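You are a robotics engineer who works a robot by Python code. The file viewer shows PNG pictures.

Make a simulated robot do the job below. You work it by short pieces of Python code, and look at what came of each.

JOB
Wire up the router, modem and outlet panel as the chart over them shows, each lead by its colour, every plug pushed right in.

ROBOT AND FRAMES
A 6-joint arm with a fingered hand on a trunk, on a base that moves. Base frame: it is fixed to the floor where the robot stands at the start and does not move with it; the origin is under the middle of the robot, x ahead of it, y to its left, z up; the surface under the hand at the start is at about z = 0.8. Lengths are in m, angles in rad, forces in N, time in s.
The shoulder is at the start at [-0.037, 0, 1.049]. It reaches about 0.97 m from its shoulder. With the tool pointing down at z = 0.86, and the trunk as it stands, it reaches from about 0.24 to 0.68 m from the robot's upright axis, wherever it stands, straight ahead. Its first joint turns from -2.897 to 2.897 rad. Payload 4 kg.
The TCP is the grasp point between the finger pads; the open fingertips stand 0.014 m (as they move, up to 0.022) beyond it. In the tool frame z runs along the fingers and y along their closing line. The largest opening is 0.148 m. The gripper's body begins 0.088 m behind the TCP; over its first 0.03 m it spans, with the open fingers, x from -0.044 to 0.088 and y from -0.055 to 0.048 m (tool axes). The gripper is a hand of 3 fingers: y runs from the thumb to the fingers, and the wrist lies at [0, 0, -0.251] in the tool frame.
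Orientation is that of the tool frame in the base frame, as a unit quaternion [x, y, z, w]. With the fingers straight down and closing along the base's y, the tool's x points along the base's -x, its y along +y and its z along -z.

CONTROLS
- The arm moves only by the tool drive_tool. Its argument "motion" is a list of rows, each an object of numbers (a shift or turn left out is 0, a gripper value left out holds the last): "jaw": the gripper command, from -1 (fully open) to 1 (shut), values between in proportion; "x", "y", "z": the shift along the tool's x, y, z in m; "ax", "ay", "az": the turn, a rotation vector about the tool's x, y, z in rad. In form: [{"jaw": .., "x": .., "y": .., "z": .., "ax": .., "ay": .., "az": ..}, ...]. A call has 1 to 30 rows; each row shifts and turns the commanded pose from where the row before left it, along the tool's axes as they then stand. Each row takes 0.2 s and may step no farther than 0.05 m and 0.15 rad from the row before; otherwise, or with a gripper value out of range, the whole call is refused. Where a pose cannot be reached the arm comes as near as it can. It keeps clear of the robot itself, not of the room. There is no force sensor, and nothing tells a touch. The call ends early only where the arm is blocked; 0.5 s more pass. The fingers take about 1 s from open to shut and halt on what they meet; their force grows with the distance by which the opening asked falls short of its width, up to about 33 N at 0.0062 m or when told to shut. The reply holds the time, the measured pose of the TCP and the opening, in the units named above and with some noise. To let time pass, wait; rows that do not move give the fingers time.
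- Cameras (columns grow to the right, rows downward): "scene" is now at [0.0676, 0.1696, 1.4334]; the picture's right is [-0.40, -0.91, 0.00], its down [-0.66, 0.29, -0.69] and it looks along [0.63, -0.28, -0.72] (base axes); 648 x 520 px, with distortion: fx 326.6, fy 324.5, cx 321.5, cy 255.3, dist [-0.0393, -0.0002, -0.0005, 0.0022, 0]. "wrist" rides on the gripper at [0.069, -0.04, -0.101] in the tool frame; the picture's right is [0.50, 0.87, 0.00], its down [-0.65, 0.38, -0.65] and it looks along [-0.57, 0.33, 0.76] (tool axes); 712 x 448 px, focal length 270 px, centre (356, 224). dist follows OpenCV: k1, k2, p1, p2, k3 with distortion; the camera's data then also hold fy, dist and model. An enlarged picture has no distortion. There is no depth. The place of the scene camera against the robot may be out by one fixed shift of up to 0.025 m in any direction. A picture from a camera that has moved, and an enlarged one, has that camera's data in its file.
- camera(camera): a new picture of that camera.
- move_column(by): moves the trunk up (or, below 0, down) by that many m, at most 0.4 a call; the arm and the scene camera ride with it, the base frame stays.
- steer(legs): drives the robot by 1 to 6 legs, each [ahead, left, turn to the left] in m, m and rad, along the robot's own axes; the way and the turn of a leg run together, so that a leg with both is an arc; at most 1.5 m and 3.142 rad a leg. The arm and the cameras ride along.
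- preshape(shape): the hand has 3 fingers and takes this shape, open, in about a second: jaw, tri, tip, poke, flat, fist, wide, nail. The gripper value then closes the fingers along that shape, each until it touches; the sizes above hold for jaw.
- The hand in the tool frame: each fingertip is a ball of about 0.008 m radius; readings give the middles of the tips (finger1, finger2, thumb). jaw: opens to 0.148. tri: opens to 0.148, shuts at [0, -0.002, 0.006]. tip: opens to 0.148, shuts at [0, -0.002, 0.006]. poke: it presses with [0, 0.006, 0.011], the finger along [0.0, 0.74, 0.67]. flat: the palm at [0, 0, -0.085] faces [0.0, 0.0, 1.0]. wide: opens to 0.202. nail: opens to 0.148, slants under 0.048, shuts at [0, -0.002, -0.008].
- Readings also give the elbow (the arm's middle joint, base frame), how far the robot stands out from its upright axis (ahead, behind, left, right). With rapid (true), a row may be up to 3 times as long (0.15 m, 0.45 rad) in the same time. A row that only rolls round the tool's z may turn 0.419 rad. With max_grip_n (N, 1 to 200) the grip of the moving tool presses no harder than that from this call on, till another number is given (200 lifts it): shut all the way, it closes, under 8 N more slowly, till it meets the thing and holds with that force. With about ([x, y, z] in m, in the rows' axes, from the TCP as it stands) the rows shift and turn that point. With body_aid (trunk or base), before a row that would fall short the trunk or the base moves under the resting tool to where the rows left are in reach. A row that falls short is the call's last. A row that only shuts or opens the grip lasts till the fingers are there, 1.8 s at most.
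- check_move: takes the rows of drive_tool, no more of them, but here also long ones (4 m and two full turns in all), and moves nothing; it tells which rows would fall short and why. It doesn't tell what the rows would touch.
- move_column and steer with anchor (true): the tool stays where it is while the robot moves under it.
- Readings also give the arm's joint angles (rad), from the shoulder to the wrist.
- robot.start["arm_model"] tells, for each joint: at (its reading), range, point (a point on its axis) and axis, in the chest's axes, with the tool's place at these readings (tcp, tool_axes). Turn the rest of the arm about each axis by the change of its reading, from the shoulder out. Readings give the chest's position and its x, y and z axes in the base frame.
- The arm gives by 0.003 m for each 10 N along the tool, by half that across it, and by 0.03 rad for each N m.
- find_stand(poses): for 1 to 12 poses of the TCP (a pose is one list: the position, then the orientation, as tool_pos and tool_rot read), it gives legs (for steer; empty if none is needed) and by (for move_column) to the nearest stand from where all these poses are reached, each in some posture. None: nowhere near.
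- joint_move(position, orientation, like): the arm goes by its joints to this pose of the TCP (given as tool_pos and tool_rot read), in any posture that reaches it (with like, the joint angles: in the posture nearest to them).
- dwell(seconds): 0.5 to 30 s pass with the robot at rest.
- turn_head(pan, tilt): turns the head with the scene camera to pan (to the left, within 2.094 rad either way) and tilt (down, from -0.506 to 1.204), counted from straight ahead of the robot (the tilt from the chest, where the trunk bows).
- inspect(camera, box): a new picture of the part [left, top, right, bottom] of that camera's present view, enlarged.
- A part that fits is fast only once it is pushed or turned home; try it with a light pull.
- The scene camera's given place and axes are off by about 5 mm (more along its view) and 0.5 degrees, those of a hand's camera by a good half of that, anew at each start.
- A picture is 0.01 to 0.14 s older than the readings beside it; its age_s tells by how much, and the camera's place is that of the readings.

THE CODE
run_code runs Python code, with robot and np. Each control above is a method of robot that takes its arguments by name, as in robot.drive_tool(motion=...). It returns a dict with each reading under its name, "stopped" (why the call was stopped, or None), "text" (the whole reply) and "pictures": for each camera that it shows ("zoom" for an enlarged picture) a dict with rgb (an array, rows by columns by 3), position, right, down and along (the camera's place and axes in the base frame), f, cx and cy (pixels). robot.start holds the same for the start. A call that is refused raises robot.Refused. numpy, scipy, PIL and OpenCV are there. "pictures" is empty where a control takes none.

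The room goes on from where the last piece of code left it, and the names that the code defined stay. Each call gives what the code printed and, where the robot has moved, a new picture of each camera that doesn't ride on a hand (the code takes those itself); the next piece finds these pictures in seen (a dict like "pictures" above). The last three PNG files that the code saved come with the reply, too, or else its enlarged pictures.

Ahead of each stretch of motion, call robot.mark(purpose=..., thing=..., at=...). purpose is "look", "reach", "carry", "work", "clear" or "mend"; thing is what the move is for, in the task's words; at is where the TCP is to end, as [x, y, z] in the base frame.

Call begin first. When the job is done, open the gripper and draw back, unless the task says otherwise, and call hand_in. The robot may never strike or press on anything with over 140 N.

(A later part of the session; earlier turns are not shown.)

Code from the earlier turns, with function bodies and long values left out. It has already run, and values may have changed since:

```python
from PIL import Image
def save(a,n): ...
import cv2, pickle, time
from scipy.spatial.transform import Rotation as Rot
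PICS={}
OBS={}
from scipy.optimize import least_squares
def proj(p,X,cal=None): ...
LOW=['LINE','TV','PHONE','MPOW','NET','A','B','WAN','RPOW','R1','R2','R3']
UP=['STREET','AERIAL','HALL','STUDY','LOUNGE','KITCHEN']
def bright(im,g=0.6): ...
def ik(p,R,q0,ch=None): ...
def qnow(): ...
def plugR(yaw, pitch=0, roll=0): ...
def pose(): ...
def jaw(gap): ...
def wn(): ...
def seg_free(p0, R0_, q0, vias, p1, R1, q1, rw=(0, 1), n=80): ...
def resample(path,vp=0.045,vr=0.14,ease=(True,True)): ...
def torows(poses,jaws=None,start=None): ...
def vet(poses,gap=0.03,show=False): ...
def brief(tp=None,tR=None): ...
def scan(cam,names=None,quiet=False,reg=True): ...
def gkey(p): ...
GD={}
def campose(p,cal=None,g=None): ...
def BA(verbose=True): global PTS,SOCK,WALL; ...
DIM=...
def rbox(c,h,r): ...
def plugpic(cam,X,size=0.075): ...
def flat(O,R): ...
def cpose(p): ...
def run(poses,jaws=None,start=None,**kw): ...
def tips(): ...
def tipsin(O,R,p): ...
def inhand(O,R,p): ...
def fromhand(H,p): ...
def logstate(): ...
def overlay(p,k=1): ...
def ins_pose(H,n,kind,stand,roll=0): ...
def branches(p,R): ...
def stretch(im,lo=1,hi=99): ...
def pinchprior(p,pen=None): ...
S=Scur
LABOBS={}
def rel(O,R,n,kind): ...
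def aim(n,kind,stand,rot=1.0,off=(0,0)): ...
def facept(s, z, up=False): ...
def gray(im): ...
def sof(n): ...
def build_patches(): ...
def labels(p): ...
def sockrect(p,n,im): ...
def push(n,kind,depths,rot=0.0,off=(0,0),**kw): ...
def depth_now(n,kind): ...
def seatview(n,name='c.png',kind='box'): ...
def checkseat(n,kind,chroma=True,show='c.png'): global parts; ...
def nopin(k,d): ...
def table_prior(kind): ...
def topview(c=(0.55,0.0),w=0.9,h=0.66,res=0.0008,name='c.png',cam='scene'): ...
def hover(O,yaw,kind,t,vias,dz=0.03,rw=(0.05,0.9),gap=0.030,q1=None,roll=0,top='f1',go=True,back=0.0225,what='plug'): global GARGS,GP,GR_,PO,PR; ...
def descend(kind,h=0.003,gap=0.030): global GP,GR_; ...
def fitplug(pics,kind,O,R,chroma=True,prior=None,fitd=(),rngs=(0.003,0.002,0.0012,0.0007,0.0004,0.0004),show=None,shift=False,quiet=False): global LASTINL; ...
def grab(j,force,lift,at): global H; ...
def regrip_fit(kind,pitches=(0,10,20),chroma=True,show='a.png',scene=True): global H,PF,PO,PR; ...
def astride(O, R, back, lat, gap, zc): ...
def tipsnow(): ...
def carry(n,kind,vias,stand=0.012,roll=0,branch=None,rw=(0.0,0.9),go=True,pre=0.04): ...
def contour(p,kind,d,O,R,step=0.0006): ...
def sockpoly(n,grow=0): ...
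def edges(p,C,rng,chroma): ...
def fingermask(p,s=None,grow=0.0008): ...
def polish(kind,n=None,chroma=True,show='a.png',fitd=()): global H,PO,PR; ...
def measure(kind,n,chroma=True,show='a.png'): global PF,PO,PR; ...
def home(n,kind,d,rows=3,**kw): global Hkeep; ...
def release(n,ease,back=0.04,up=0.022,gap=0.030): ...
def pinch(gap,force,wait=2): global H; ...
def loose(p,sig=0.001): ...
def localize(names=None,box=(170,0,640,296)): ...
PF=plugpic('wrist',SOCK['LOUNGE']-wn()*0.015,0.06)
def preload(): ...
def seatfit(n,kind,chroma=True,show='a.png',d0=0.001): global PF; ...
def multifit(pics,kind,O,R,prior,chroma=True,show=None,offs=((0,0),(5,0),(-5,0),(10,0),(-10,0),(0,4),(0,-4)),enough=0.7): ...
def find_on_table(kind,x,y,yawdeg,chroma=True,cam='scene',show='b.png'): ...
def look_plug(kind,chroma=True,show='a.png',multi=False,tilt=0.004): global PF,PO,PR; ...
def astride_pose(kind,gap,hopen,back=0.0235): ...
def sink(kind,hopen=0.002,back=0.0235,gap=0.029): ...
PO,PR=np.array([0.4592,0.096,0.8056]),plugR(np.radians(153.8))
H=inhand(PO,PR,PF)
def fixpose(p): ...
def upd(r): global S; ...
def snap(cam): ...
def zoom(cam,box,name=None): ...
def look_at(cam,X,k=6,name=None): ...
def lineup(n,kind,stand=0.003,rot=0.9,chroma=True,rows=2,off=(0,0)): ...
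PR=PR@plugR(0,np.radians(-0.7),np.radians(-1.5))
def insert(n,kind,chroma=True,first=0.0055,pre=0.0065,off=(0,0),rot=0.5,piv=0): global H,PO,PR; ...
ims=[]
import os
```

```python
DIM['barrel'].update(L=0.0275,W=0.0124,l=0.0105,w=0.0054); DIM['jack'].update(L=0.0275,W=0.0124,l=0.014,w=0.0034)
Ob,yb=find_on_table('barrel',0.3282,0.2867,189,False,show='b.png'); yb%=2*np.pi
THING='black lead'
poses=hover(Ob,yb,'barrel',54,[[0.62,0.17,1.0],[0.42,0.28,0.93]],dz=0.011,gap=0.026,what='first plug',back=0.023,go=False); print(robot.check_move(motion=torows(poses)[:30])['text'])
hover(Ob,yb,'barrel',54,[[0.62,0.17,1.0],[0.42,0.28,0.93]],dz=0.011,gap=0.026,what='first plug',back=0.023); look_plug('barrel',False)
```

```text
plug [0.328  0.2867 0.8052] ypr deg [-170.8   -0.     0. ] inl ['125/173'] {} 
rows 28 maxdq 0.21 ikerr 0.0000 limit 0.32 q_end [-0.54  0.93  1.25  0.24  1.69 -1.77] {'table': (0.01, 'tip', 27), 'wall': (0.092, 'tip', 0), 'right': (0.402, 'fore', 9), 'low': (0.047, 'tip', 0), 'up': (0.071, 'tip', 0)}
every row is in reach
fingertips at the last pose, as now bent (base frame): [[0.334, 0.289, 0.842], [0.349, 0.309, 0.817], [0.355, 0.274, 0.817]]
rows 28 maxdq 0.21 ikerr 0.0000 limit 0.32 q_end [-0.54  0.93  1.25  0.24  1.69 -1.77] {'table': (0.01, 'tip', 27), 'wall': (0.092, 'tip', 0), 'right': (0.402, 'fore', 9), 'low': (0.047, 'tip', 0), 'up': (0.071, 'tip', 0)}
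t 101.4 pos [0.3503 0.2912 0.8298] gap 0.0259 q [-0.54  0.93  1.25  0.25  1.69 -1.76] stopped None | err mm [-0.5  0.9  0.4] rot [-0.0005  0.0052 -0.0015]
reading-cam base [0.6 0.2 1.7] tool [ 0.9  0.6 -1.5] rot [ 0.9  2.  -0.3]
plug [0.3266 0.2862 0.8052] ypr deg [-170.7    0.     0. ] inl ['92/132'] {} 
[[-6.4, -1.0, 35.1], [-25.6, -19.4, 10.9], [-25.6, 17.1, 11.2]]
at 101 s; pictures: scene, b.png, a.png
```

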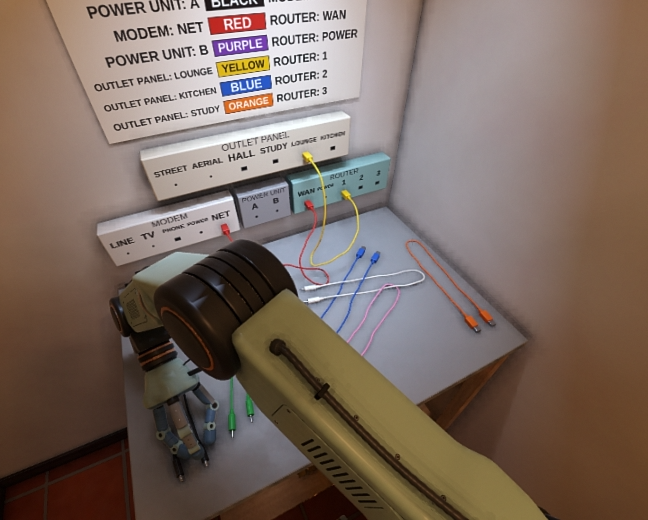

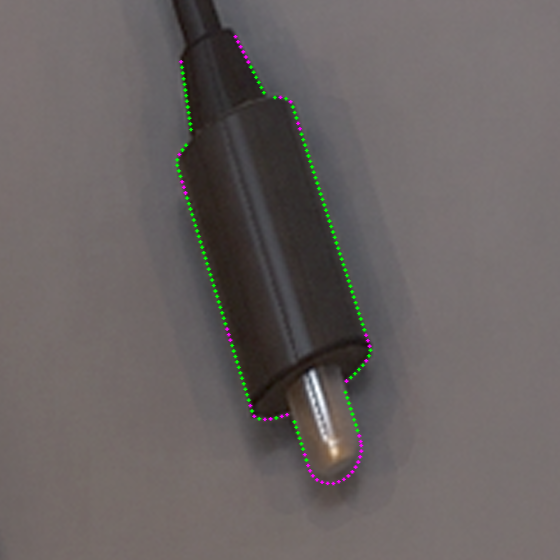

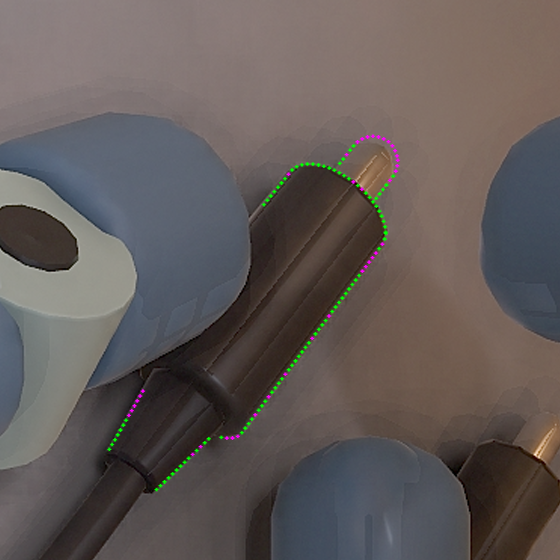

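```python
def pick(kind,chroma,gap,force,lift=(0,0,0.03),at=None,open_gap=0.026,hopen=0.0008,back=0.0235,pitches=(0,8,16,-8),scene=False):
    global H,PO,PR
    p1,R1=astride_pose(kind,open_gap,hopen,back); O0,R0_=PO.copy(),PR.copy()
    rows=torows([(p1+[0,0,0.005],R1),(p1,R1)],start=cpose(PF))+[{},{'jaw':jaw(gap)},{},{}]
    upd(robot.drive_tool(motion=rows,max_grip_n=force)); brief(p1,R1); print(tips())
    look_plug(kind,chroma,show='a.png',tilt=0.05); H=inhand(PO,PR,PF)
    if lift is None: return
    robot.mark(purpose='carry',thing=THING,at=list(at if at is not None else pose()[0]+lift))
    p,R=pose(); run([(p+[0,0,0.010],R),(p+lift,R)]); print(tips()); regrip_fit(kind,pitches=pitches,chroma=chroma,show='b.png',scene=scene); print(tipsnow())
pick('barrel',False,0.011,10,at=SOCK['MPOW']-wn()*0.05)
save(cv2.resize(stretch(look_at('wrist',PO,6)['rgb'])[:,130:580],None,fx=1.6,fy=1.6,interpolation=cv2.INTER_CUBIC),'c.png')
```

```text
t 103.0 pos [0.3509 0.2906 0.8194] gap 0.0145 q [-0.54  0.95  1.25  0.24  1.68 -1.77] stopped None | err mm [1.4 0.7 1.8] rot [-0.0024  0.0031 -0.005 ]
(array([0.0073, 0.0131, 0.0143]), [0.0016, 0.0039, 0.005])
plug [0.3245 0.2875 0.8052] ypr deg [-171.7    2.7    0. ] inl ['41/77'] {} 
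[[-21.3, -0.3, 17.4], [-26.1, -12.2, 5.6], [-26.5, 12.3, 3.5]]
t 103.8 pos [0.3509 0.2909 0.8502] gap 0.014 q [-0.55  0.9   1.26  0.25  1.71 -1.75] stopped None | err mm [0.  0.3 0.8] rot [ 0.0021 -0.002  -0.0017]
(array([0.0073, 0.0136, 0.0143]), [0.0016, 0.0049, 0.005])
plug [0.3277 0.2867 0.8382] ypr deg [-168.7   -1.    -0.1] inl ['68/91'] {} 
[[-18.1, -0.6, 16.6], [-23.8, -12.4, 4.1], [-23.5, 12.3, 3.0]]
([0.0066, 0.0133, 0.015], array([0.0026, 0.0063, 0.0067]))
at 104 s; pictures: scene, a.png, b.png, c.png
```

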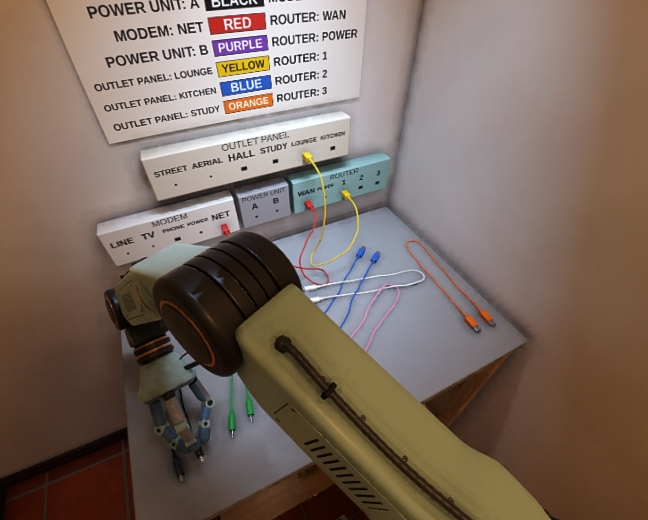

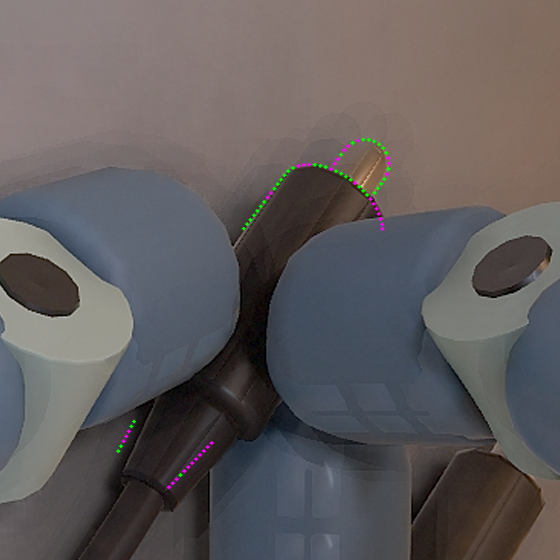

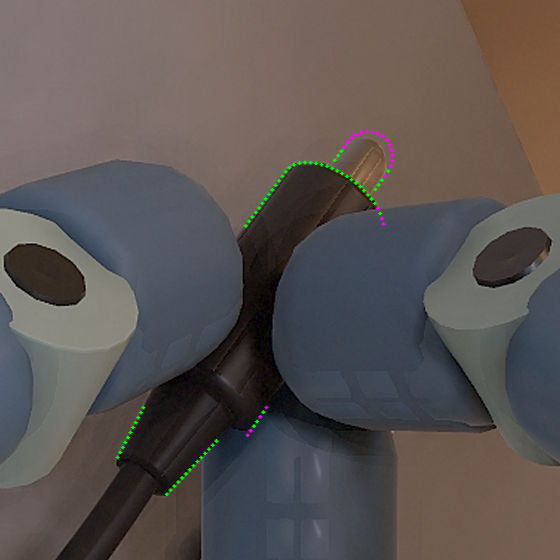

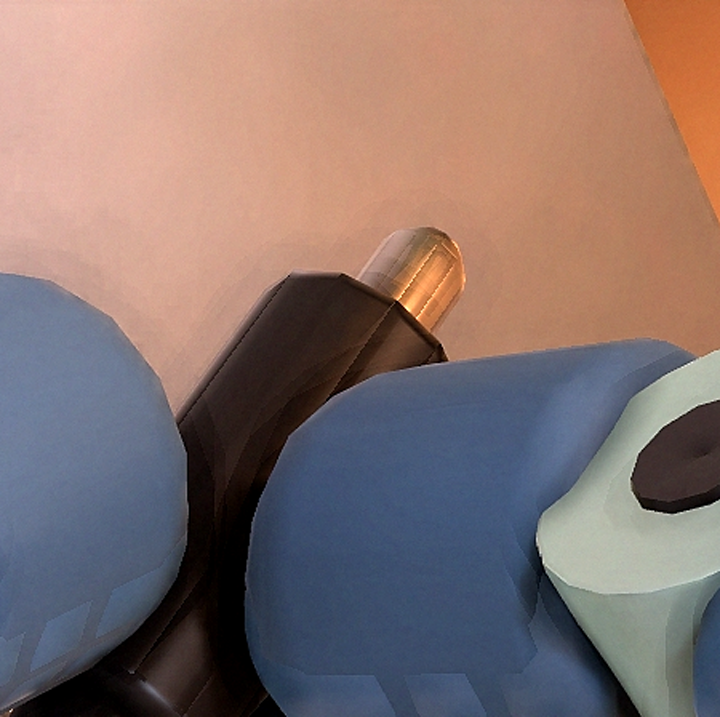

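```python
fitplug([PF],'barrel',PO,PR,prior=pinchprior(PF),chroma=False,fitd=('l','w','W','L'),rngs=(0.0012,0.0012,0.0012,0.001,0.0006,0.0004))
DIM['barrel'].update(l=0.0098); polish('barrel',None,False,show=None)
print(branches(*ins_pose(H,'MPOW','barrel',0.010)))
carry('MPOW','barrel',[[0.39,0.28,0.93],[0.60,0.21,0.99]],branch=-1,stand=0.010); localize(); regrip_fit('barrel',pitches=(0,6,-6,-12),chroma=False,scene=False,show=None); polish('barrel','MPOW',False); print(tipsin(PO,PR,PF).tolist()); seatview('MPOW',kind='barrel')
```

```text
plug [0.3272 0.2873 0.8373] ypr deg [-170.4    1.4   -0.1] inl ['73/89'] {'l': 10.04, 'w': 5.25, 'W': 12.63, 'L': 28.01} 
plug [0.3276 0.2869 0.8379] ypr deg [-169.9    0.8   -0.1] inl ['72/90'] {} 
[array([-0.3458,  0.5815,  1.6032,  1.0577, -0.3232,  0.142 ])]
rows 27 maxdq 0.21 ikerr 0.0000 limit 0.32 q_end [-0.35  0.58  1.6   1.06 -0.32  0.14] {'table': (0.044, 'tip', 0), 'wall': (0.067, 'tip', 26), 'right': (0.42, 'fore', 15), 'low': (0.022, 'tip', 26), 'up': (0.063, 'kn', 26)}
t 109.8 pos [0.7447 0.1938 0.9352] gap 0.0108 q [-0.35  0.58  1.61  1.05 -0.33  0.14] stopped None | err mm [-0.4  2.  -0.9] rot [-0.0047  0.0003  0.0069]
reading-cam base [-0.4 -1.   0.2] tool [-0.6  0.8 -0.4] rot [ 1.4 -0.   1.7]
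(array([0.0084, 0.013 , 0.0135]), [0.0035, 0.0052, 0.006])
loc ['PHONE', 'MPOW', 'STUDY'] 9 [-0.34 -1.45  1.21  3.5   0.91  1.64] rms mm 0.11
plug [0.7701 0.1952 0.9228] ypr deg [ 2.2 -0.9 -0. ] inl ['59/71'] {} 
[[-17.4, -0.1, 18.2], [-25.0, -11.4, 4.8], [-24.1, 11.5, 4.8]]
plug [0.77   0.1952 0.9229] ypr deg [ 2.2 -0.9 -0. ] inl ['57/71'] {} 
tip vs MPOW (in,left,up) mm [-9.04  1.42 -1.82] ypr [-1.1 -0.9 -0. ]
[[-17.3, -0.1, 18.2], [-24.9, -11.4, 4.8], [-24.1, 11.5, 4.8]]
at 110 s; pictures: scene, a.png, c.png
```

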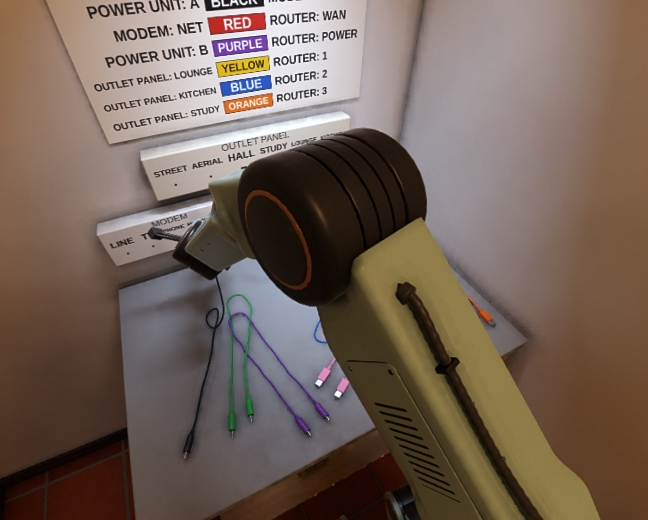

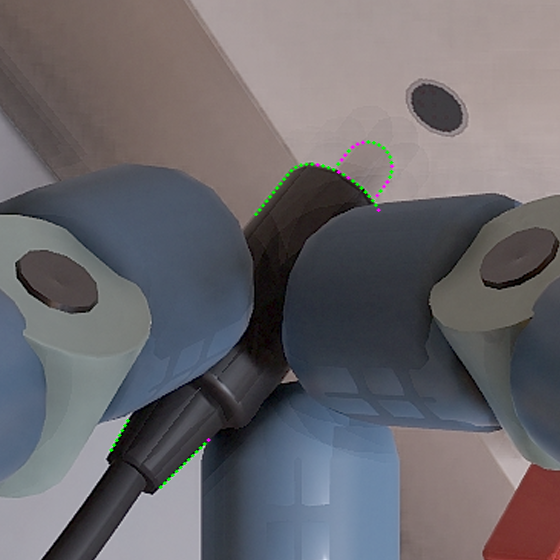

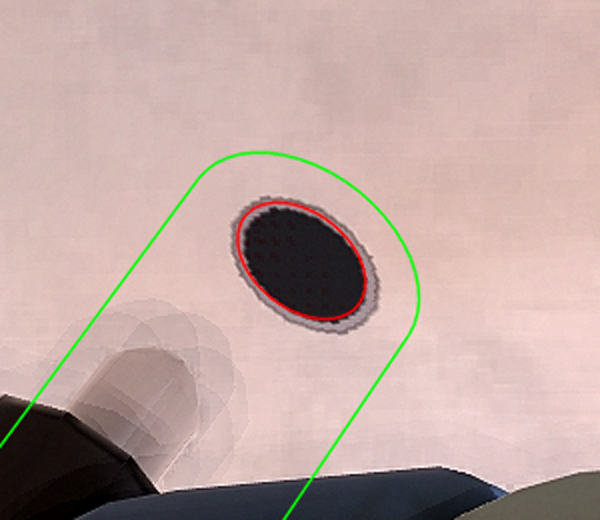

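```python
def localize(names=None,box=(170,0,640,296)):
    p0=snap('wrist'); k=gkey(p0); tp=pose()[0]
    near=[n for n in LOW+UP if np.linalg.norm(SOCK[n]-tp)<0.15]
    out=scan('wrist',near,quiet=True) if near else {}; obs=[]
    for n,o in OBS.items():
        for pic,u,v in o:
            if n in SOCK and gkey(PICS[pic])==k: obs.append((SOCK[n],PICS[pic],u,v))
    ns=len(obs); lb=labels(zoom('wrist',box)); LABOBS[k]=lb; obs+=lb
    if not obs: print('no landmarks seen'); return
    sg=[(0.00004 if i<ns else 0.00012)+0.0015*np.linalg.norm((o[0]-tp)[1:]) for i,o in enumerate(obs)]
    def res(g):
        GD[k]=g*0.001; r=[g[:3]/1.0,g[3:]/1.2]
        for (X,p,u,v),s_ in zip(obs,sg): r.append((proj(p,X)-[u,v])*np.linalg.norm(X-p['position'])/p['f']/s_)
        return np.concatenate(r)
    s=least_squares(res,np.full(6,0.3)); s=least_squares(res,s.x,loss='soft_l1'); GD[k]=s.x*0.001
    print('loc',list(out),len(lb),np.round(s.x,2),'rms mm %.2f'%(np.sqrt(np.mean((s.fun[6:]*np.repeat(sg,2))**2))*1000)); return s
measure('barrel','MPOW',False,show=None); lineup('MPOW','barrel',chroma=False,stand=0.0025)
```

```text
loc ['PHONE', 'MPOW'] 9 [-0.38 -1.28  1.09  4.06  0.    1.05] rms mm 0.16
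plug [0.7701 0.1953 0.9228] ypr deg [ 2.1 -0.8 -0. ] inl ['61/71'] {} 
tip vs MPOW (in,left,up) mm [-9.01  1.57 -1.92] ypr [-1.2 -0.8 -0. ]
t 110.6 pos [0.752  0.1923 0.9378] gap 0.0107 q [-0.34  0.58  1.58  1.07 -0.29  0.1 ] stopped None | err mm [ 0.4  0.2 -0.4] rot [ 0.0005 -0.0079 -0.0032]
(array([0.0084, 0.013 , 0.013 ]), [0.0035, 0.0052, 0.0062])
loc ['PHONE'] 10 [ 0.08 -1.3   1.42  0.7  -0.23 -0.37] rms mm 0.08
plug [0.7765 0.1947 0.9259] ypr deg [3.3 0.4 0. ] inl ['53/72'] {} 
tip vs MPOW (in,left,up) mm [-2.6   0.69  0.99] ypr [-0.1  0.4  0. ]
[[-17.4, 0.2, 17.8], [-24.8, -11.1, 4.3], [-23.7, 11.2, 4.2]]
at 111 s; pictures: scene, a.png, c.png
```

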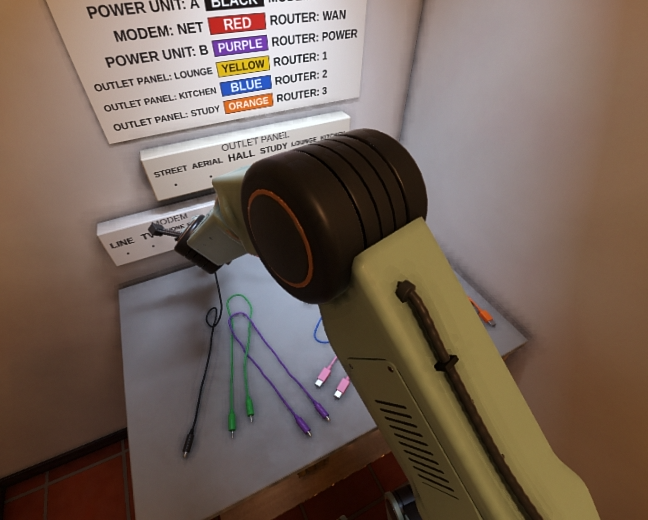

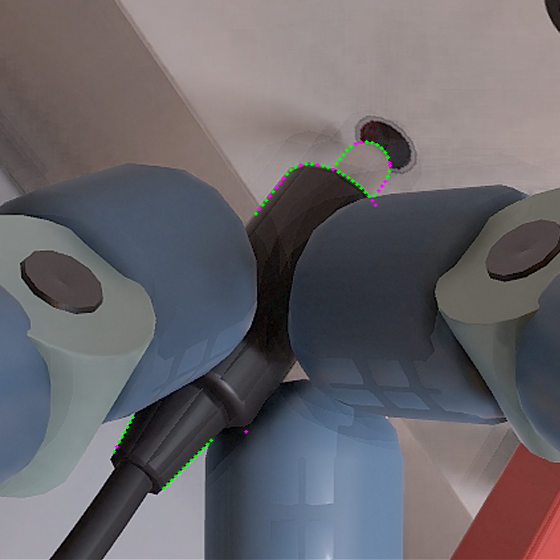

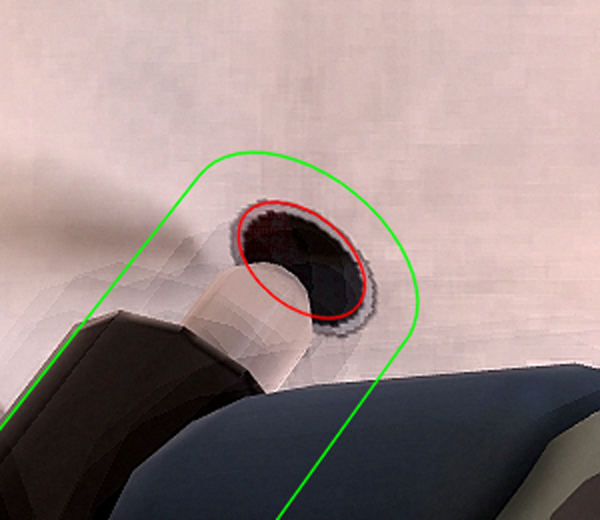

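```python
OREF=campose(snap('scene'))[0]
def lift_label(X,d): return X+(OREF-X)*d/((X-OREF)@wn())
def stopcost(k,d):
    obs=[(SOCK[n],PICS[pic],u,v) for n,o in OBS.items() if n in SOCK for pic,u,v in o if gkey(PICS[pic])==k and np.linalg.norm(SOCK[n]-np.array(k[1:4]))<0.24]
    if not obs or len(LABOBS[k])<4: return 0
    obs+=[(lift_label(X,d),p,u,v) for X,p,u,v in LABOBS[k] if gkey(p)==k]
    def res(g):
        r=[g[:3]/1.0,g[3:]/1.2]
        for X,p,u,v in obs:
            o,R=campose(p,g=g*0.001); q=(X-o)@R; r.append((np.array([p['cx'],p['cy']])+p['f']*q[:2]/q[2]-[u,v])*q[2]/p['f']/0.00008)
        return np.concatenate(r)
    return least_squares(res,np.full(6,0.3),loss='soft_l1').cost
ks=list(LABOBS)[::2]
for d_ in(-0.0005,0,0.0004,0.0008,0.0012,0.0016): print(d_,np.round([stopcost(k,d_) for k in ks],1))
```

```text
-0.0005 [10.2  4.8 10.6  5.1  0.   4.4  8.  10.8  0.   6.7  0.   5.   3.8  5.6]
0 [ 5.9  3.1  7.4  1.7  0.   4.  10.5 15.6  0.   8.6  0.   7.2  8.1 13.1]
0.0004 [ 9.1  6.4  9.3  2.7  0.   5.4 12.8 20.1  0.  11.6  0.  12.6 14.4 20.7]
0.0008 [15.  11.8 14.   6.   0.   8.  15.3 24.8  0.  15.9  0.  19.2 21.8 29. ]
0.0012 [22.3 17.8 19.8 10.   0.  11.4 18.  29.5  0.  20.8  0.  26.1 29.7 37.7]
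0.0016 [30.2 23.9 26.2 14.2  0.  15.2 20.9 34.2  0.  26.   0.  33.2 37.6 46.8]
at 111 s; pictures: none, as the robot has not moved
```

```python
ks=list(LABOBS)
for k in ks:
    c=[stopcost(k,d_) for d_ in(-0.002,-0.0015,-0.001,-0.0005,0,0.0005)]
    if c[0]: print(np.array(k[1:4]),np.round(c,1))
```

```text
[ 0.6879 -0.1405  1.0128] [39.2 29.  19.2 10.2  5.9 10.3]
[ 0.696  -0.1379  1.0128] [18.3 13.7  9.4  5.4  3.7  6.6]
[ 0.7055 -0.1375  1.0143] [24.  16.6 10.   4.8  3.1  7.6]
[ 0.7072 -0.1389  1.0146] [28.5 20.4 13.2  7.4  4.8  8.8]
[ 0.7068 -0.1388  1.0145] [32.2 24.  16.7 10.6  7.4 10.3]
[ 0.7056 -0.1376  1.0142] [21.1 14.   8.   3.6  2.6  7.4]
[ 0.6602 -0.1394  1.0339] [19.7 14.5  9.6  5.1  1.7  3.4]
[ 0.6983 -0.0337  1.0358] [5.2 3.9 3.4 3.3 3.6 4.3]
[ 0.7107 -0.0339  1.0283] [14.9 10.5  6.8  4.4  4.   5.9]
[ 0.6689 -0.0359  1.0502] [16.3 12.2  8.9  6.8  6.1  7.1]
[ 0.6949 -0.0231  1.1683] [10.   7.3  6.7  8.  10.5 13.4]
[ 0.7341 -0.0199  1.1775] [20.5 15.3 11.1 10.8 15.6 21.3]
[ 0.7399 -0.0163  1.1775] [25.3 15.1  8.3  6.4  9.3 16.8]
[ 0.7422 -0.0172  1.1781] [18.9 12.6  7.7  6.7  8.6 12.6]
[0.6822 0.1987 1.0278] [13.6 10.2  8.   8.9 13.1 18.2]
[0.7011 0.2031 1.0353] [23.7 16.2  9.3  5.   7.2 14.2]
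[0.7061 0.2052 1.0318] [23.1 15.2  8.3  5.5  9.  16.3]
[0.7178 0.2037 1.0324] [23.  13.9  6.   3.8  8.1 16.2]
[0.6751 0.2015 1.0534] [28.7 17.6 10.1 10.3 18.3 30.2]
[0.6819 0.2602 1.0252] [21.6 11.9  5.2  5.6 13.1 22.7]
[0.6879 0.2583 1.0286] [6.9 4.6 3.3 3.9 5.4 7.4]
at 111 s; pictures: none, as the robot has not moved
```

```python
_labels=labels
def labels(p):
    out=[]
    for X,pp_,u,v in _labels(p):
        d=-0.00062 if (X[2]>1.03 or X[1]>0.1) else -0.0004 if X[1]>-0.045 else -0.0001
        out.append((lift_label(X,d),pp_,u,v))
    return out
measure('barrel','MPOW',False,show=None); a=seatview('MPOW',None,'barrel')
push('MPOW','barrel',[-0.0018,0.0015,0.005],rot=0.0); print(tips()); measure('barrel','MPOW',False); save(np.hstack([a,seatview('MPOW',None,'barrel')]),'c.png')
```

```text
loc ['PHONE'] 10 [ 0.52 -1.18  1.1   0.6  -0.2  -0.23] rms mm 0.05
plug [0.7769 0.1948 0.9256] ypr deg [ 3.3  0.5 -0. ] inl ['59/72'] {} 
tip vs MPOW (in,left,up) mm [-2.16  0.83  0.65] ypr [-0.   0.5 -0. ]
t 111.7 pos [0.7589 0.1913 0.9365] gap 0.0101 q [-0.33  0.6   1.56  1.1  -0.28  0.07] stopped None | err mm [-0.3 -1.5 -1.6] rot [-0.0005  0.0008  0.0013]
(array([0.0098, 0.0102, 0.0124]), [0.0053, 0.0051, 0.0048])
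loc ['PHONE', 'A'] 9 [ 0.65 -0.26  0.91 -0.18 -0.17  0.29] rms mm 0.04
plug [0.7818 0.1948 0.9267] ypr deg [3.5 2.8 0. ] inl ['3/56'] {} 
tip vs MPOW (in,left,up) mm [2.69 0.56 1.33] ypr [0.1 2.8 0. ]
at 112 s; pictures: scene, a.png, c.png
```

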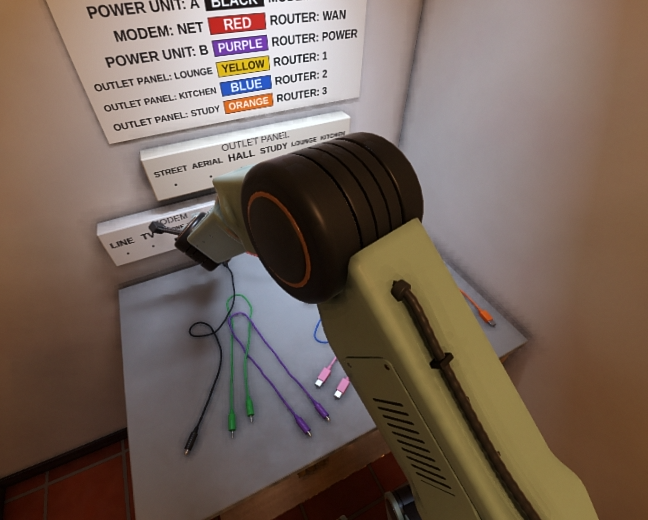

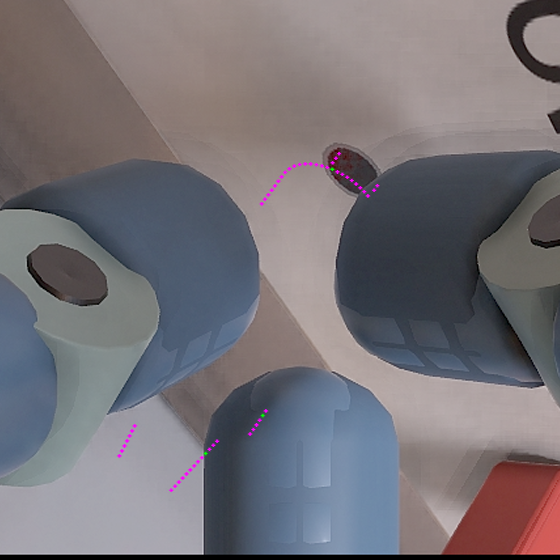

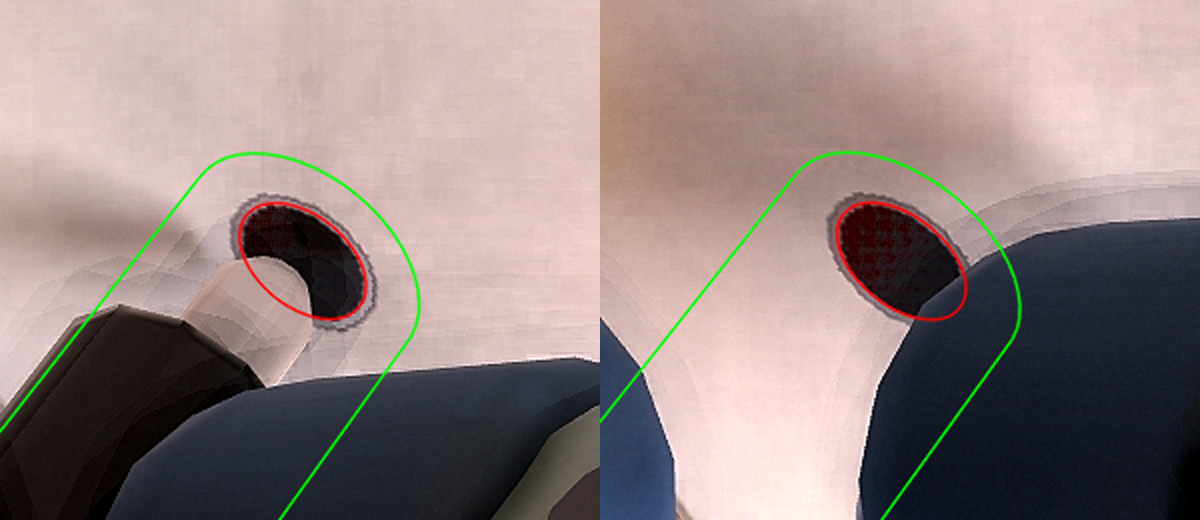

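```python
save(bright(snap('wrist')['rgb']),'a.png'); save(bright(zoom('wrist',[0,150,356,448])['rgb']),'b.png'); topview((0.58,0.22),0.4,0.55,0.0006)
```

```text
at 112 s; pictures: a.png, b.png, c.png
```

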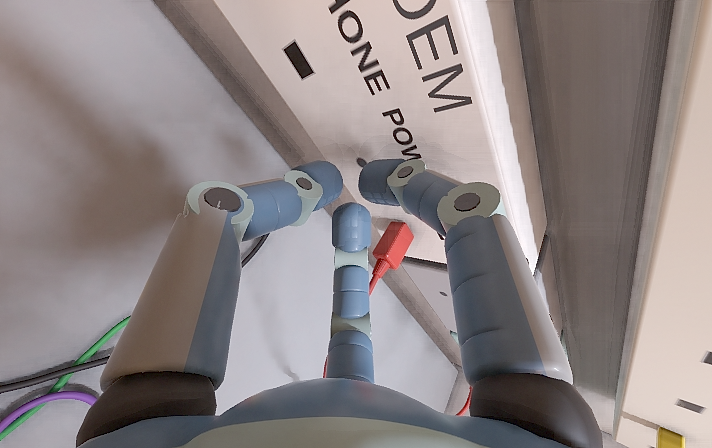

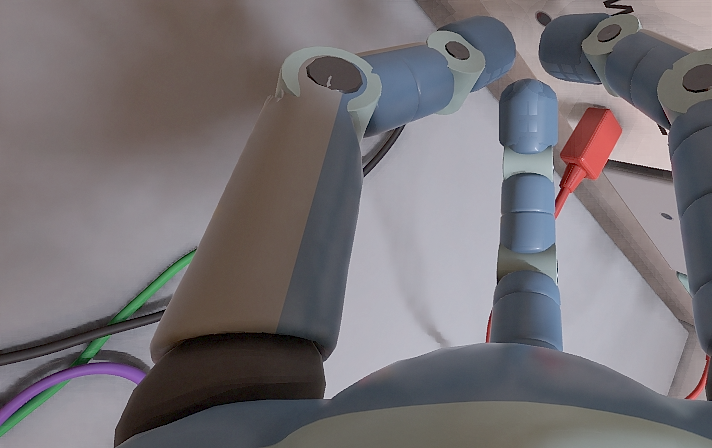

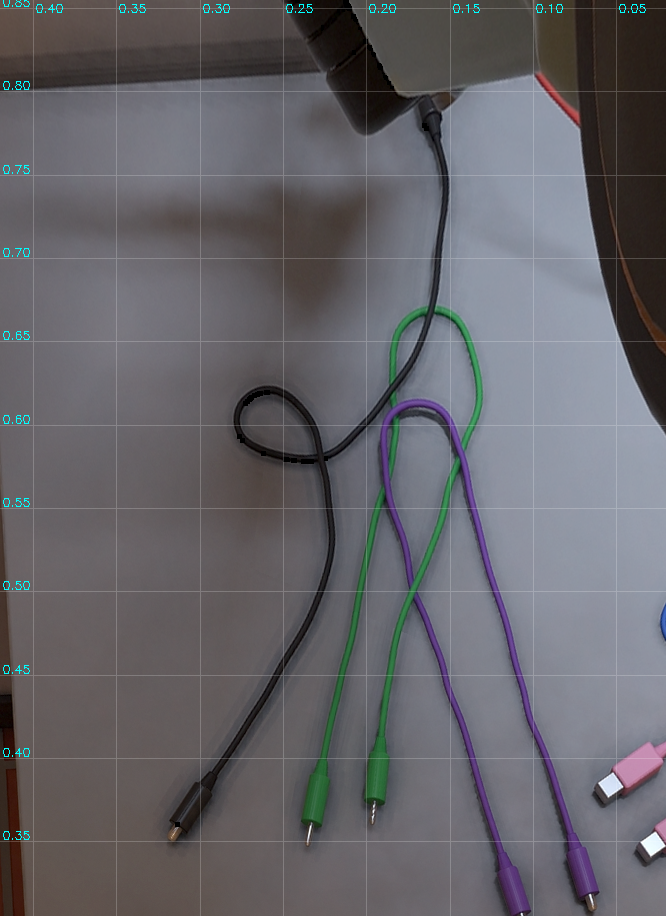

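```python
GARGS=dict(t=np.radians(57),back=0.0225,roll=0,top='f1')
PO,PR=np.array([0.803,0.166,0.8052]),plugR(np.radians(10))
p1,R1=astride_pose('barrel',0.026,0.004); hp=p1-PR[:,0]*0.035+[0,0,0.028]; p,R=pose()
q1,e=ik(hp,R1,qnow()); print(q1,e)
poses=resample(seg_free(p,R,qnow(),[p-wn()*0.03+[0,0,-0.005],[0.722,0.172,0.885]],hp,R1,q1),vp=0.03); vet(poses,0.026)
robot.mark(purpose='mend',thing='black lead, fallen plug',at=p1.tolist())
run(poses,[jaw(0.026)]*len(poses)); print(tips()); save(bright(snap('wrist')['rgb']),'b.png'); look_plug('barrel',False,multi=True)
```

```text
[-0.2236  0.7163  1.6747  0.1452 -0.4247  0.9062] 7.412900229530268e-06
rows 7 maxdq 0.28 ikerr 0.0000 limit 0.83 q_end [-0.22  0.72  1.67  0.15 -0.42  0.91] {'table': (0.03, 'tip', 6), 'wall': (0.059, 'tip', 0), 'right': (0.438, 'fore', 6), 'low': (0.014, 'tip', 0), 'up': (0.055, 'kn', 0)}
t 113.8 pos [0.7445 0.1563 0.8509] gap 0.0257 q [-0.22  0.71  1.68  0.16 -0.42  0.9 ] stopped None | err mm [-0.6  0.5  2. ] rot [-0.0055  0.0047 -0.0025]
(array([0.0212, 0.0213, 0.0207]), [0.0054, 0.0065, 0.0066])
plug [0.8053 0.17   0.8052] ypr deg [18.9  0.   0. ] inl ['17/34'] {} 
[[-45.6, 6.1, 60.9], [-64.7, -10.4, 34.2], [-59.2, 25.7, 33.8]]
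at 114 s; pictures: scene, b.png, a.png
```

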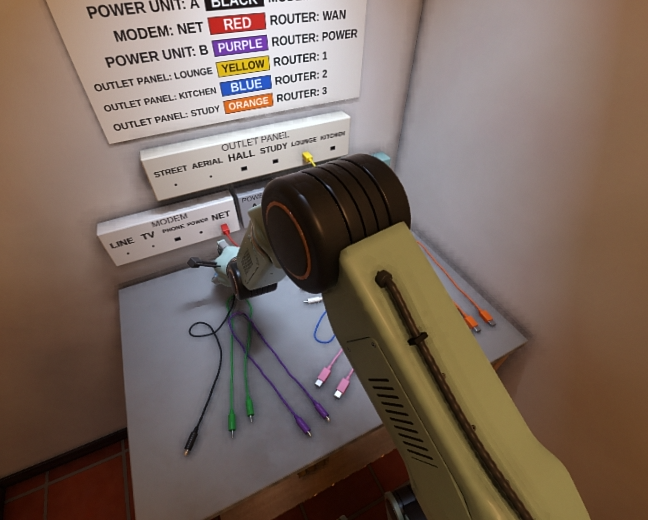

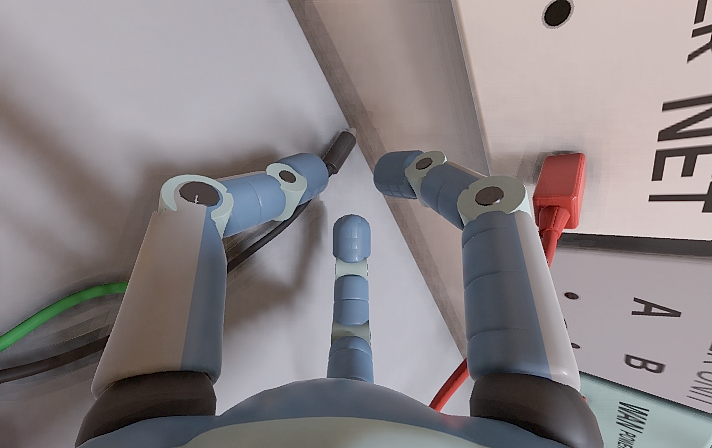

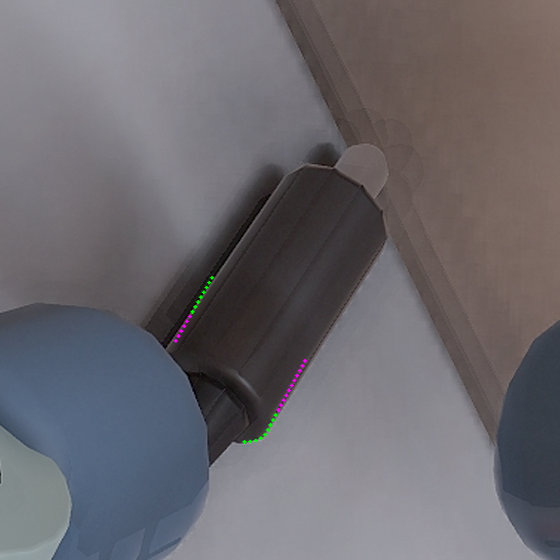

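```python
import inspect as _i
_contour=contour
def contour(p,kind,d,O,R,step=0.0006):
    if O[2]>0.89: return _contour(p,kind,d,O,R,step)
    keep=SOCK['A'].copy(); SOCK['A']=keep+[1,0,0]
    try: return _contour(p,kind,d,O,R,step)
    finally: SOCK['A']=keep
look_plug('barrel',False,multi=True)
GARGS['t']=np.radians(60); p1,R1=astride_pose('barrel',0.026,0.012,0.0225)
poses=[(p1-PR[:,0]*0.022+[0,0,0.008],R1),(p1-PR[:,0]*0.008+[0,0,0.002],R1),(p1,R1)]; st=cpose(PF); poses[0]=(poses[0][0],st[1]@Rot.from_rotvec(0.6*Rot.from_matrix(st[1].T@R1).as_rotvec()).as_matrix()); vet(poses,0.026)
run(poses,start=st); print(tips(),preload()); look_plug('barrel',False,show='b.png'); save(bright(snap('wrist')['rgb']),'c.png')
```

```text
plug [0.8061 0.1685 0.8054] ypr deg [15.  0. -0.] inl ['85/128'] {} 
[[-46.3, 4.8, 60.8], [-64.3, -13.0, 34.0], [-61.2, 23.3, 33.6]]
rows 3 maxdq 0.18 ikerr 0.0000 limit 0.96 q_end [-0.19  0.84  1.52 -0.12 -0.43  1.09] {'table': (0.01, 'tip', 2), 'wall': (0.029, 'tip', 2), 'right': (0.427, 'fore', 1), 'low': (0.016, 'kn', 2), 'up': (0.121, 'cam', 2)}
t 114.9 pos [0.7858 0.1624 0.8276] gap 0.0257 q [-0.18  0.84  1.52 -0.13 -0.44  1.1 ] stopped None | err mm [ 2.2 -0.  -1.5] rot [ 0.0015 -0.003   0.0006]
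(array([0.0212, 0.0213, 0.0207]), [0.0054, 0.0065, 0.0066]) [-0.0018 -0.0016  0.0004]
plug [0.8072 0.167  0.8053] ypr deg [15.  0. -0.] inl ['94/123'] {} 
[[-7.3, 0.4, 39.9], [-22.0, -18.7, 12.1], [-22.0, 17.7, 11.8]]
at 115 s; pictures: scene, a.png, b.png, c.png
```

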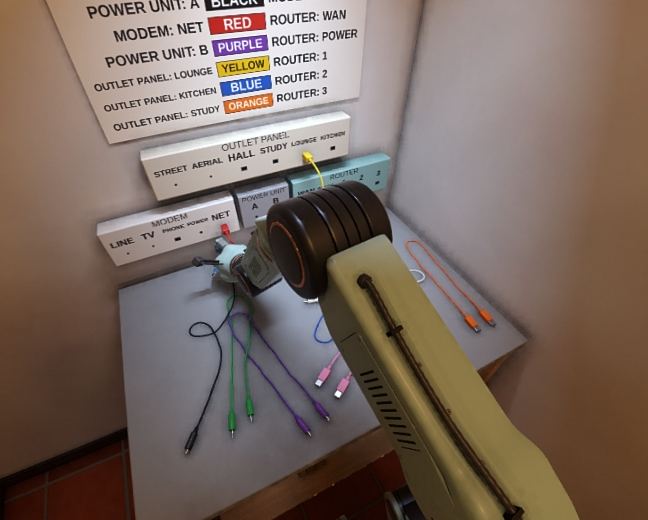

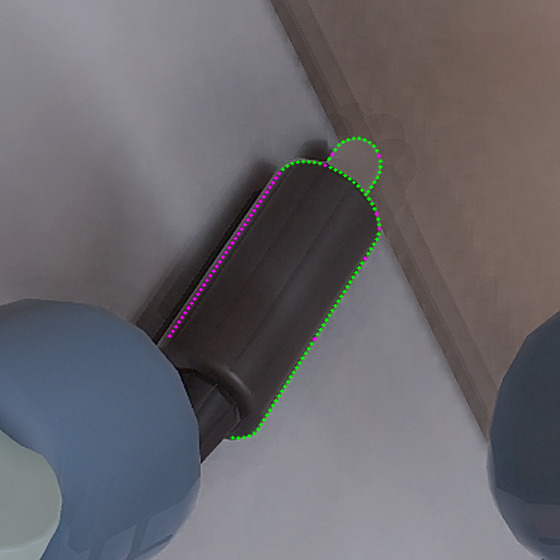

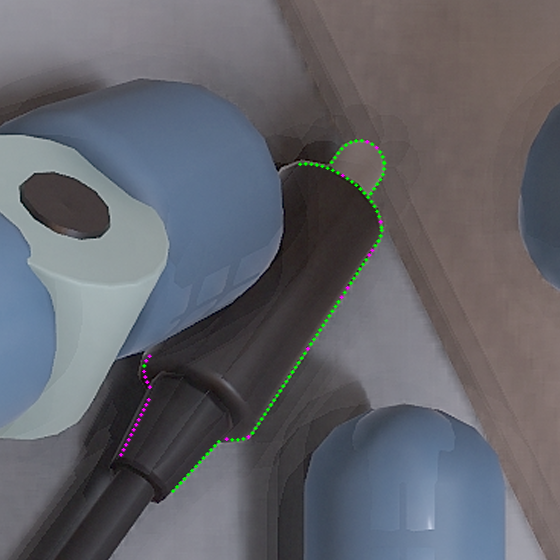

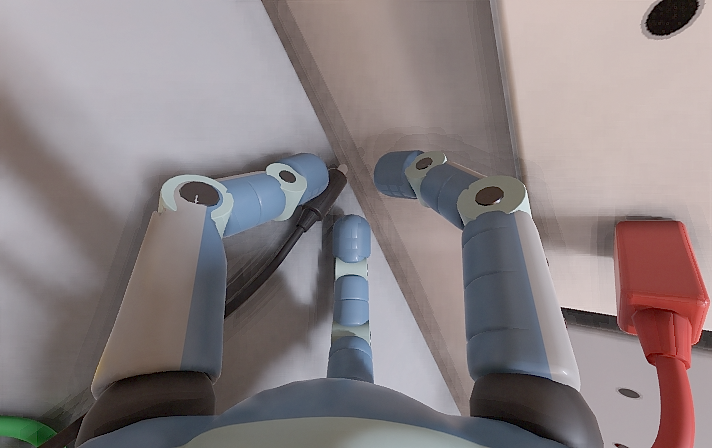

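```python
import time
w=snap('wrist'); s=snap('scene')
save(bright(w['rgb']),'a.png'); save(s['rgb'],'b.png'); look_plug('barrel',False,show='c.png'); print(PO,PR)
```

```text
plug [0.8073 0.167  0.8052] ypr deg [15.  0. -0.] inl ['92/123'] {} 
[[-7.4, 0.5, 40.0], [-22.1, -18.7, 12.1], [-22.1, 17.8, 11.9]]
[0.8073 0.167  0.8052] [[ 0.966  -0.2587  0.0005]
 [ 0.2587  0.966   0.0002]
 [-0.0005 -0.0001  1.    ]]
at 115 s; pictures: a.png, b.png, c.png
```

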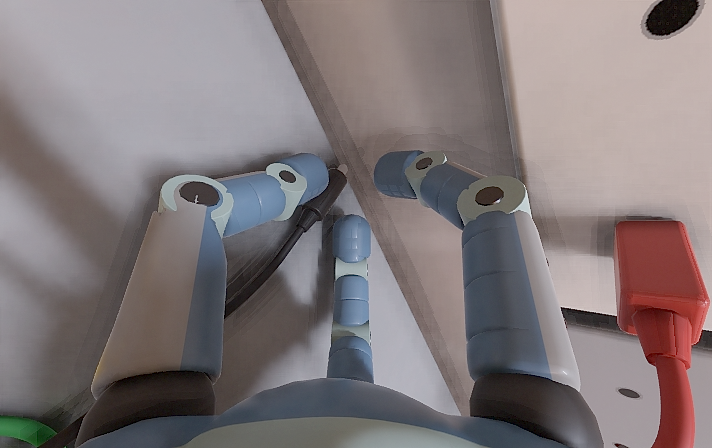

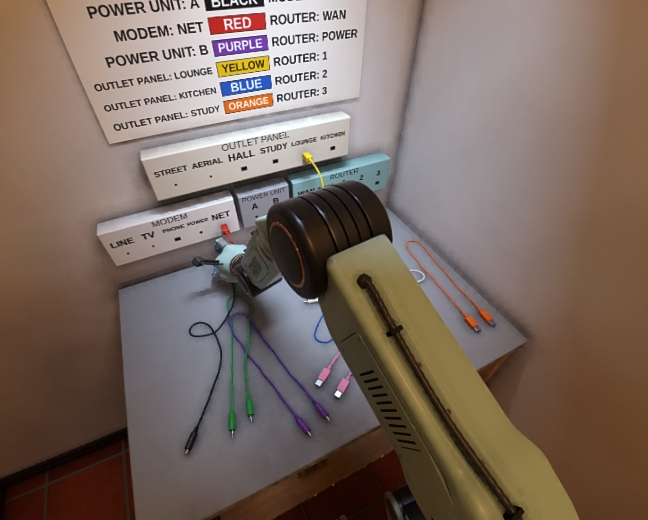

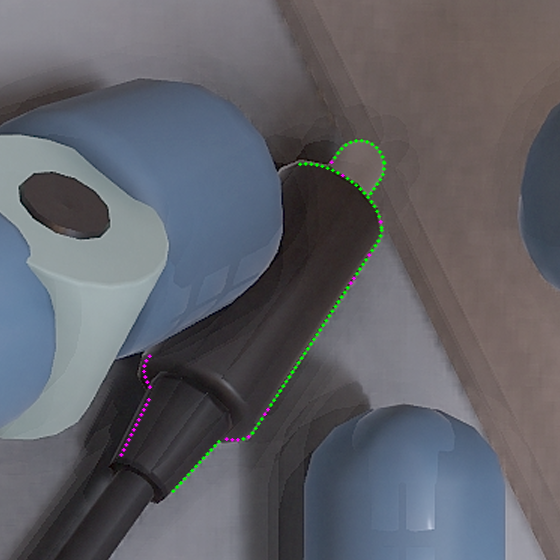

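```python
robot.mark(purpose='mend',thing='black lead, fallen plug',at=astride_pose('barrel',0.026,-0.0005,0.0215)[0].tolist())
pick('barrel',False,0.0056,5,lift=None,open_gap=0.026,hopen=-0.0005,back=0.0215)
print(S['text'][:600]); print('preload',preload())
save(bright(snap('wrist')['rgb']),'b.png')
```

```text
t 116.6 pos [0.7857 0.1617 0.8167] gap 0.0125 q [-0.18  0.86  1.51 -0.12 -0.46  1.09] stopped None | err mm [0.  0.5 0.2] rot [ 0.0022 -0.0046  0.0008]
(array([0.0054, 0.0135, 0.0129]), [0.0026, 0.0051, 0.0053])
plug [0.8071 0.1666 0.8052] ypr deg [16.1 -0.5 -0. ] inl ['49/81'] {} 
[[-16.0, 1.1, 14.7], [-19.4, -10.8, 4.4], [-19.2, 13.3, 3.3]]
time: 116.6
tool_pos: [0.7857, 0.1617, 0.8167]
tool_rot: [0.799, 0.331, 0.498, 0.065]
finger_gap: 0.0125
shape: jaw
fingertips: [[0.0043, 0.0034, 0.0026], [-0.0107, 0.0085, 0.0051], [0.0003, -0.0129, 0.0053]]
joint angles: [-0.183, 0.862, 0.0, 1.508, -0.122, -0.459, 1.089]
elbow: [0.3517, 0.0549, 1.2071]
joints allow a turn about the tool's z of: [1.92, -4.014]
trunk travel left (down, up): [-0.2, 0.117]
robot x, y, heading: [0.0573, -0.0016, -0.003]
stands out: [0.749, 0.309, 0.358, 0.26]
chest position: [-0.0133, -0.0, 1.0546]
chest axes: [[0.9839, 0.0, -0.1786], [0.0, 1.0, 0.0], [0.1786, 0.
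preload [-0.001  -0.001  -0.0015]
at 117 s; pictures: scene, a.png, b.png
```

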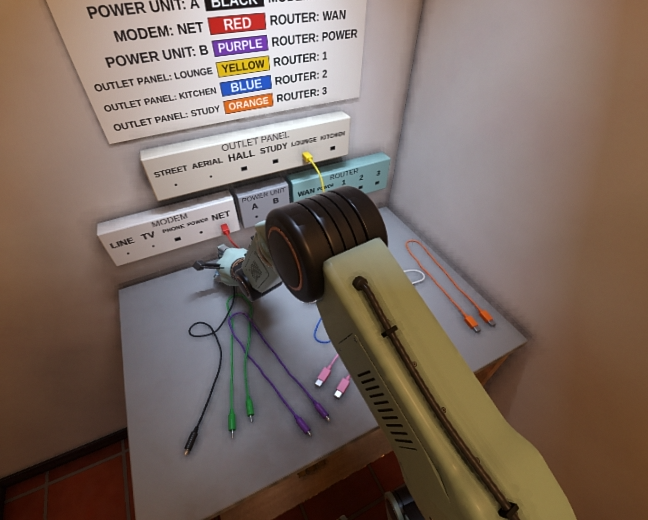

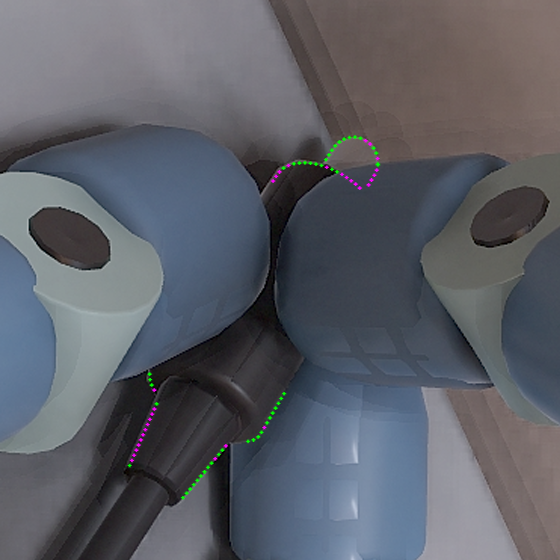

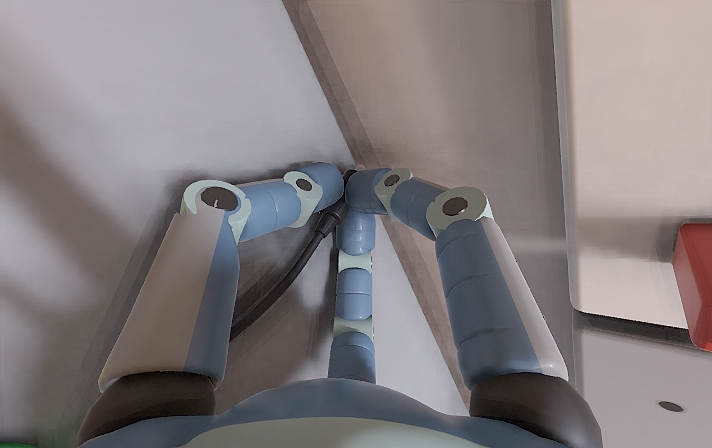

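```python
p,R=pose()
poses=carry('MPOW','barrel',[p+[-0.012,0,0.012],p+[-0.05,0.008,0.04]],stand=0.006,go=False,pre=0.022)
for a,b in poses: print(a, np.round(a+b@H[0],4))
```

```text
rows 6 maxdq 0.31 ikerr 0.0000 limit 0.85 q_end [-0.35  0.61  1.62  0.82 -0.41  0.38] {'table': (0.011, 'tip', 0), 'wall': (0.041, 'tip', 0), 'right': (0.432, 'fore', 0), 'low': (0.016, 'tip', 5), 'up': (0.062, 'kn', 5)}
[0.7748 0.1617 0.8277] [0.7955 0.1652 0.8164]
[0.7484 0.1651 0.8435] [0.769  0.1676 0.8315]
[0.7332 0.1759 0.8807] [0.7537 0.1768 0.8686]
[0.7309 0.1869 0.9236] [0.7517 0.187  0.912 ]
[0.7379 0.1941 0.9422] [0.7588 0.1935 0.9307]
[0.7521 0.1945 0.9361] [0.7732 0.1938 0.9249]
at 117 s; pictures: none, as the robot has not moved
```

```python
poses=carry('MPOW','barrel',[p+[-0.012,0,0.012],p+[-0.05,0.008,0.04]],stand=0.006,go=True,pre=0.022)
t0=time.time()
W1=look_at('wrist',SOCK['MPOW']-wn()*0.02,4); save(bright(W1['rgb']),'c.png')
localize(); regrip_fit('barrel',pitches=(0,8,-8,16),chroma=False,scene=False); rel(PO,PR,'MPOW','barrel'); print(time.time()-t0, S['time'])
```

```text
rows 6 maxdq 0.31 ikerr 0.0000 limit 0.85 q_end [-0.35  0.61  1.62  0.82 -0.41  0.38] {'table': (0.011, 'tip', 0), 'wall': (0.041, 'tip', 0), 'right': (0.432, 'fore', 0), 'low': (0.016, 'tip', 5), 'up': (0.062, 'kn', 5)}
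t 118.3 pos [0.7518 0.1941 0.9346] gap 0.0104 q [-0.35  0.6   1.63  0.83 -0.41  0.37] stopped None | err mm [-0.3 -0.4 -1.5] rot [ 0.0013  0.0055 -0.0006]
reading-cam base [ 0.1 -0.8  0.7] tool [ 0.1  1.  -0.3] rot [ 2.5 -1.   0. ]
(array([0.0072, 0.0145, 0.0126]), [0.0038, 0.0058, 0.0061])
loc ['PHONE', 'MPOW'] 10 [ 0.25 -0.43  1.54  1.22 -0.16 -0.1 ] rms mm 0.05
plug [0.7726 0.1944 0.9249] ypr deg [ 1.5 -2.1  0. ] inl ['58/82'] {} 
[[-13.1, 0.2, 15.2], [-18.7, -12.3, 2.6], [-18.3, 11.9, 3.0]]
tip vs MPOW (in,left,up) mm [-6.53  0.4   0.45] ypr [-1.8 -2.1  0. ]
11.421748638153076 118.3
at 118 s; pictures: scene, c.png, a.png
```

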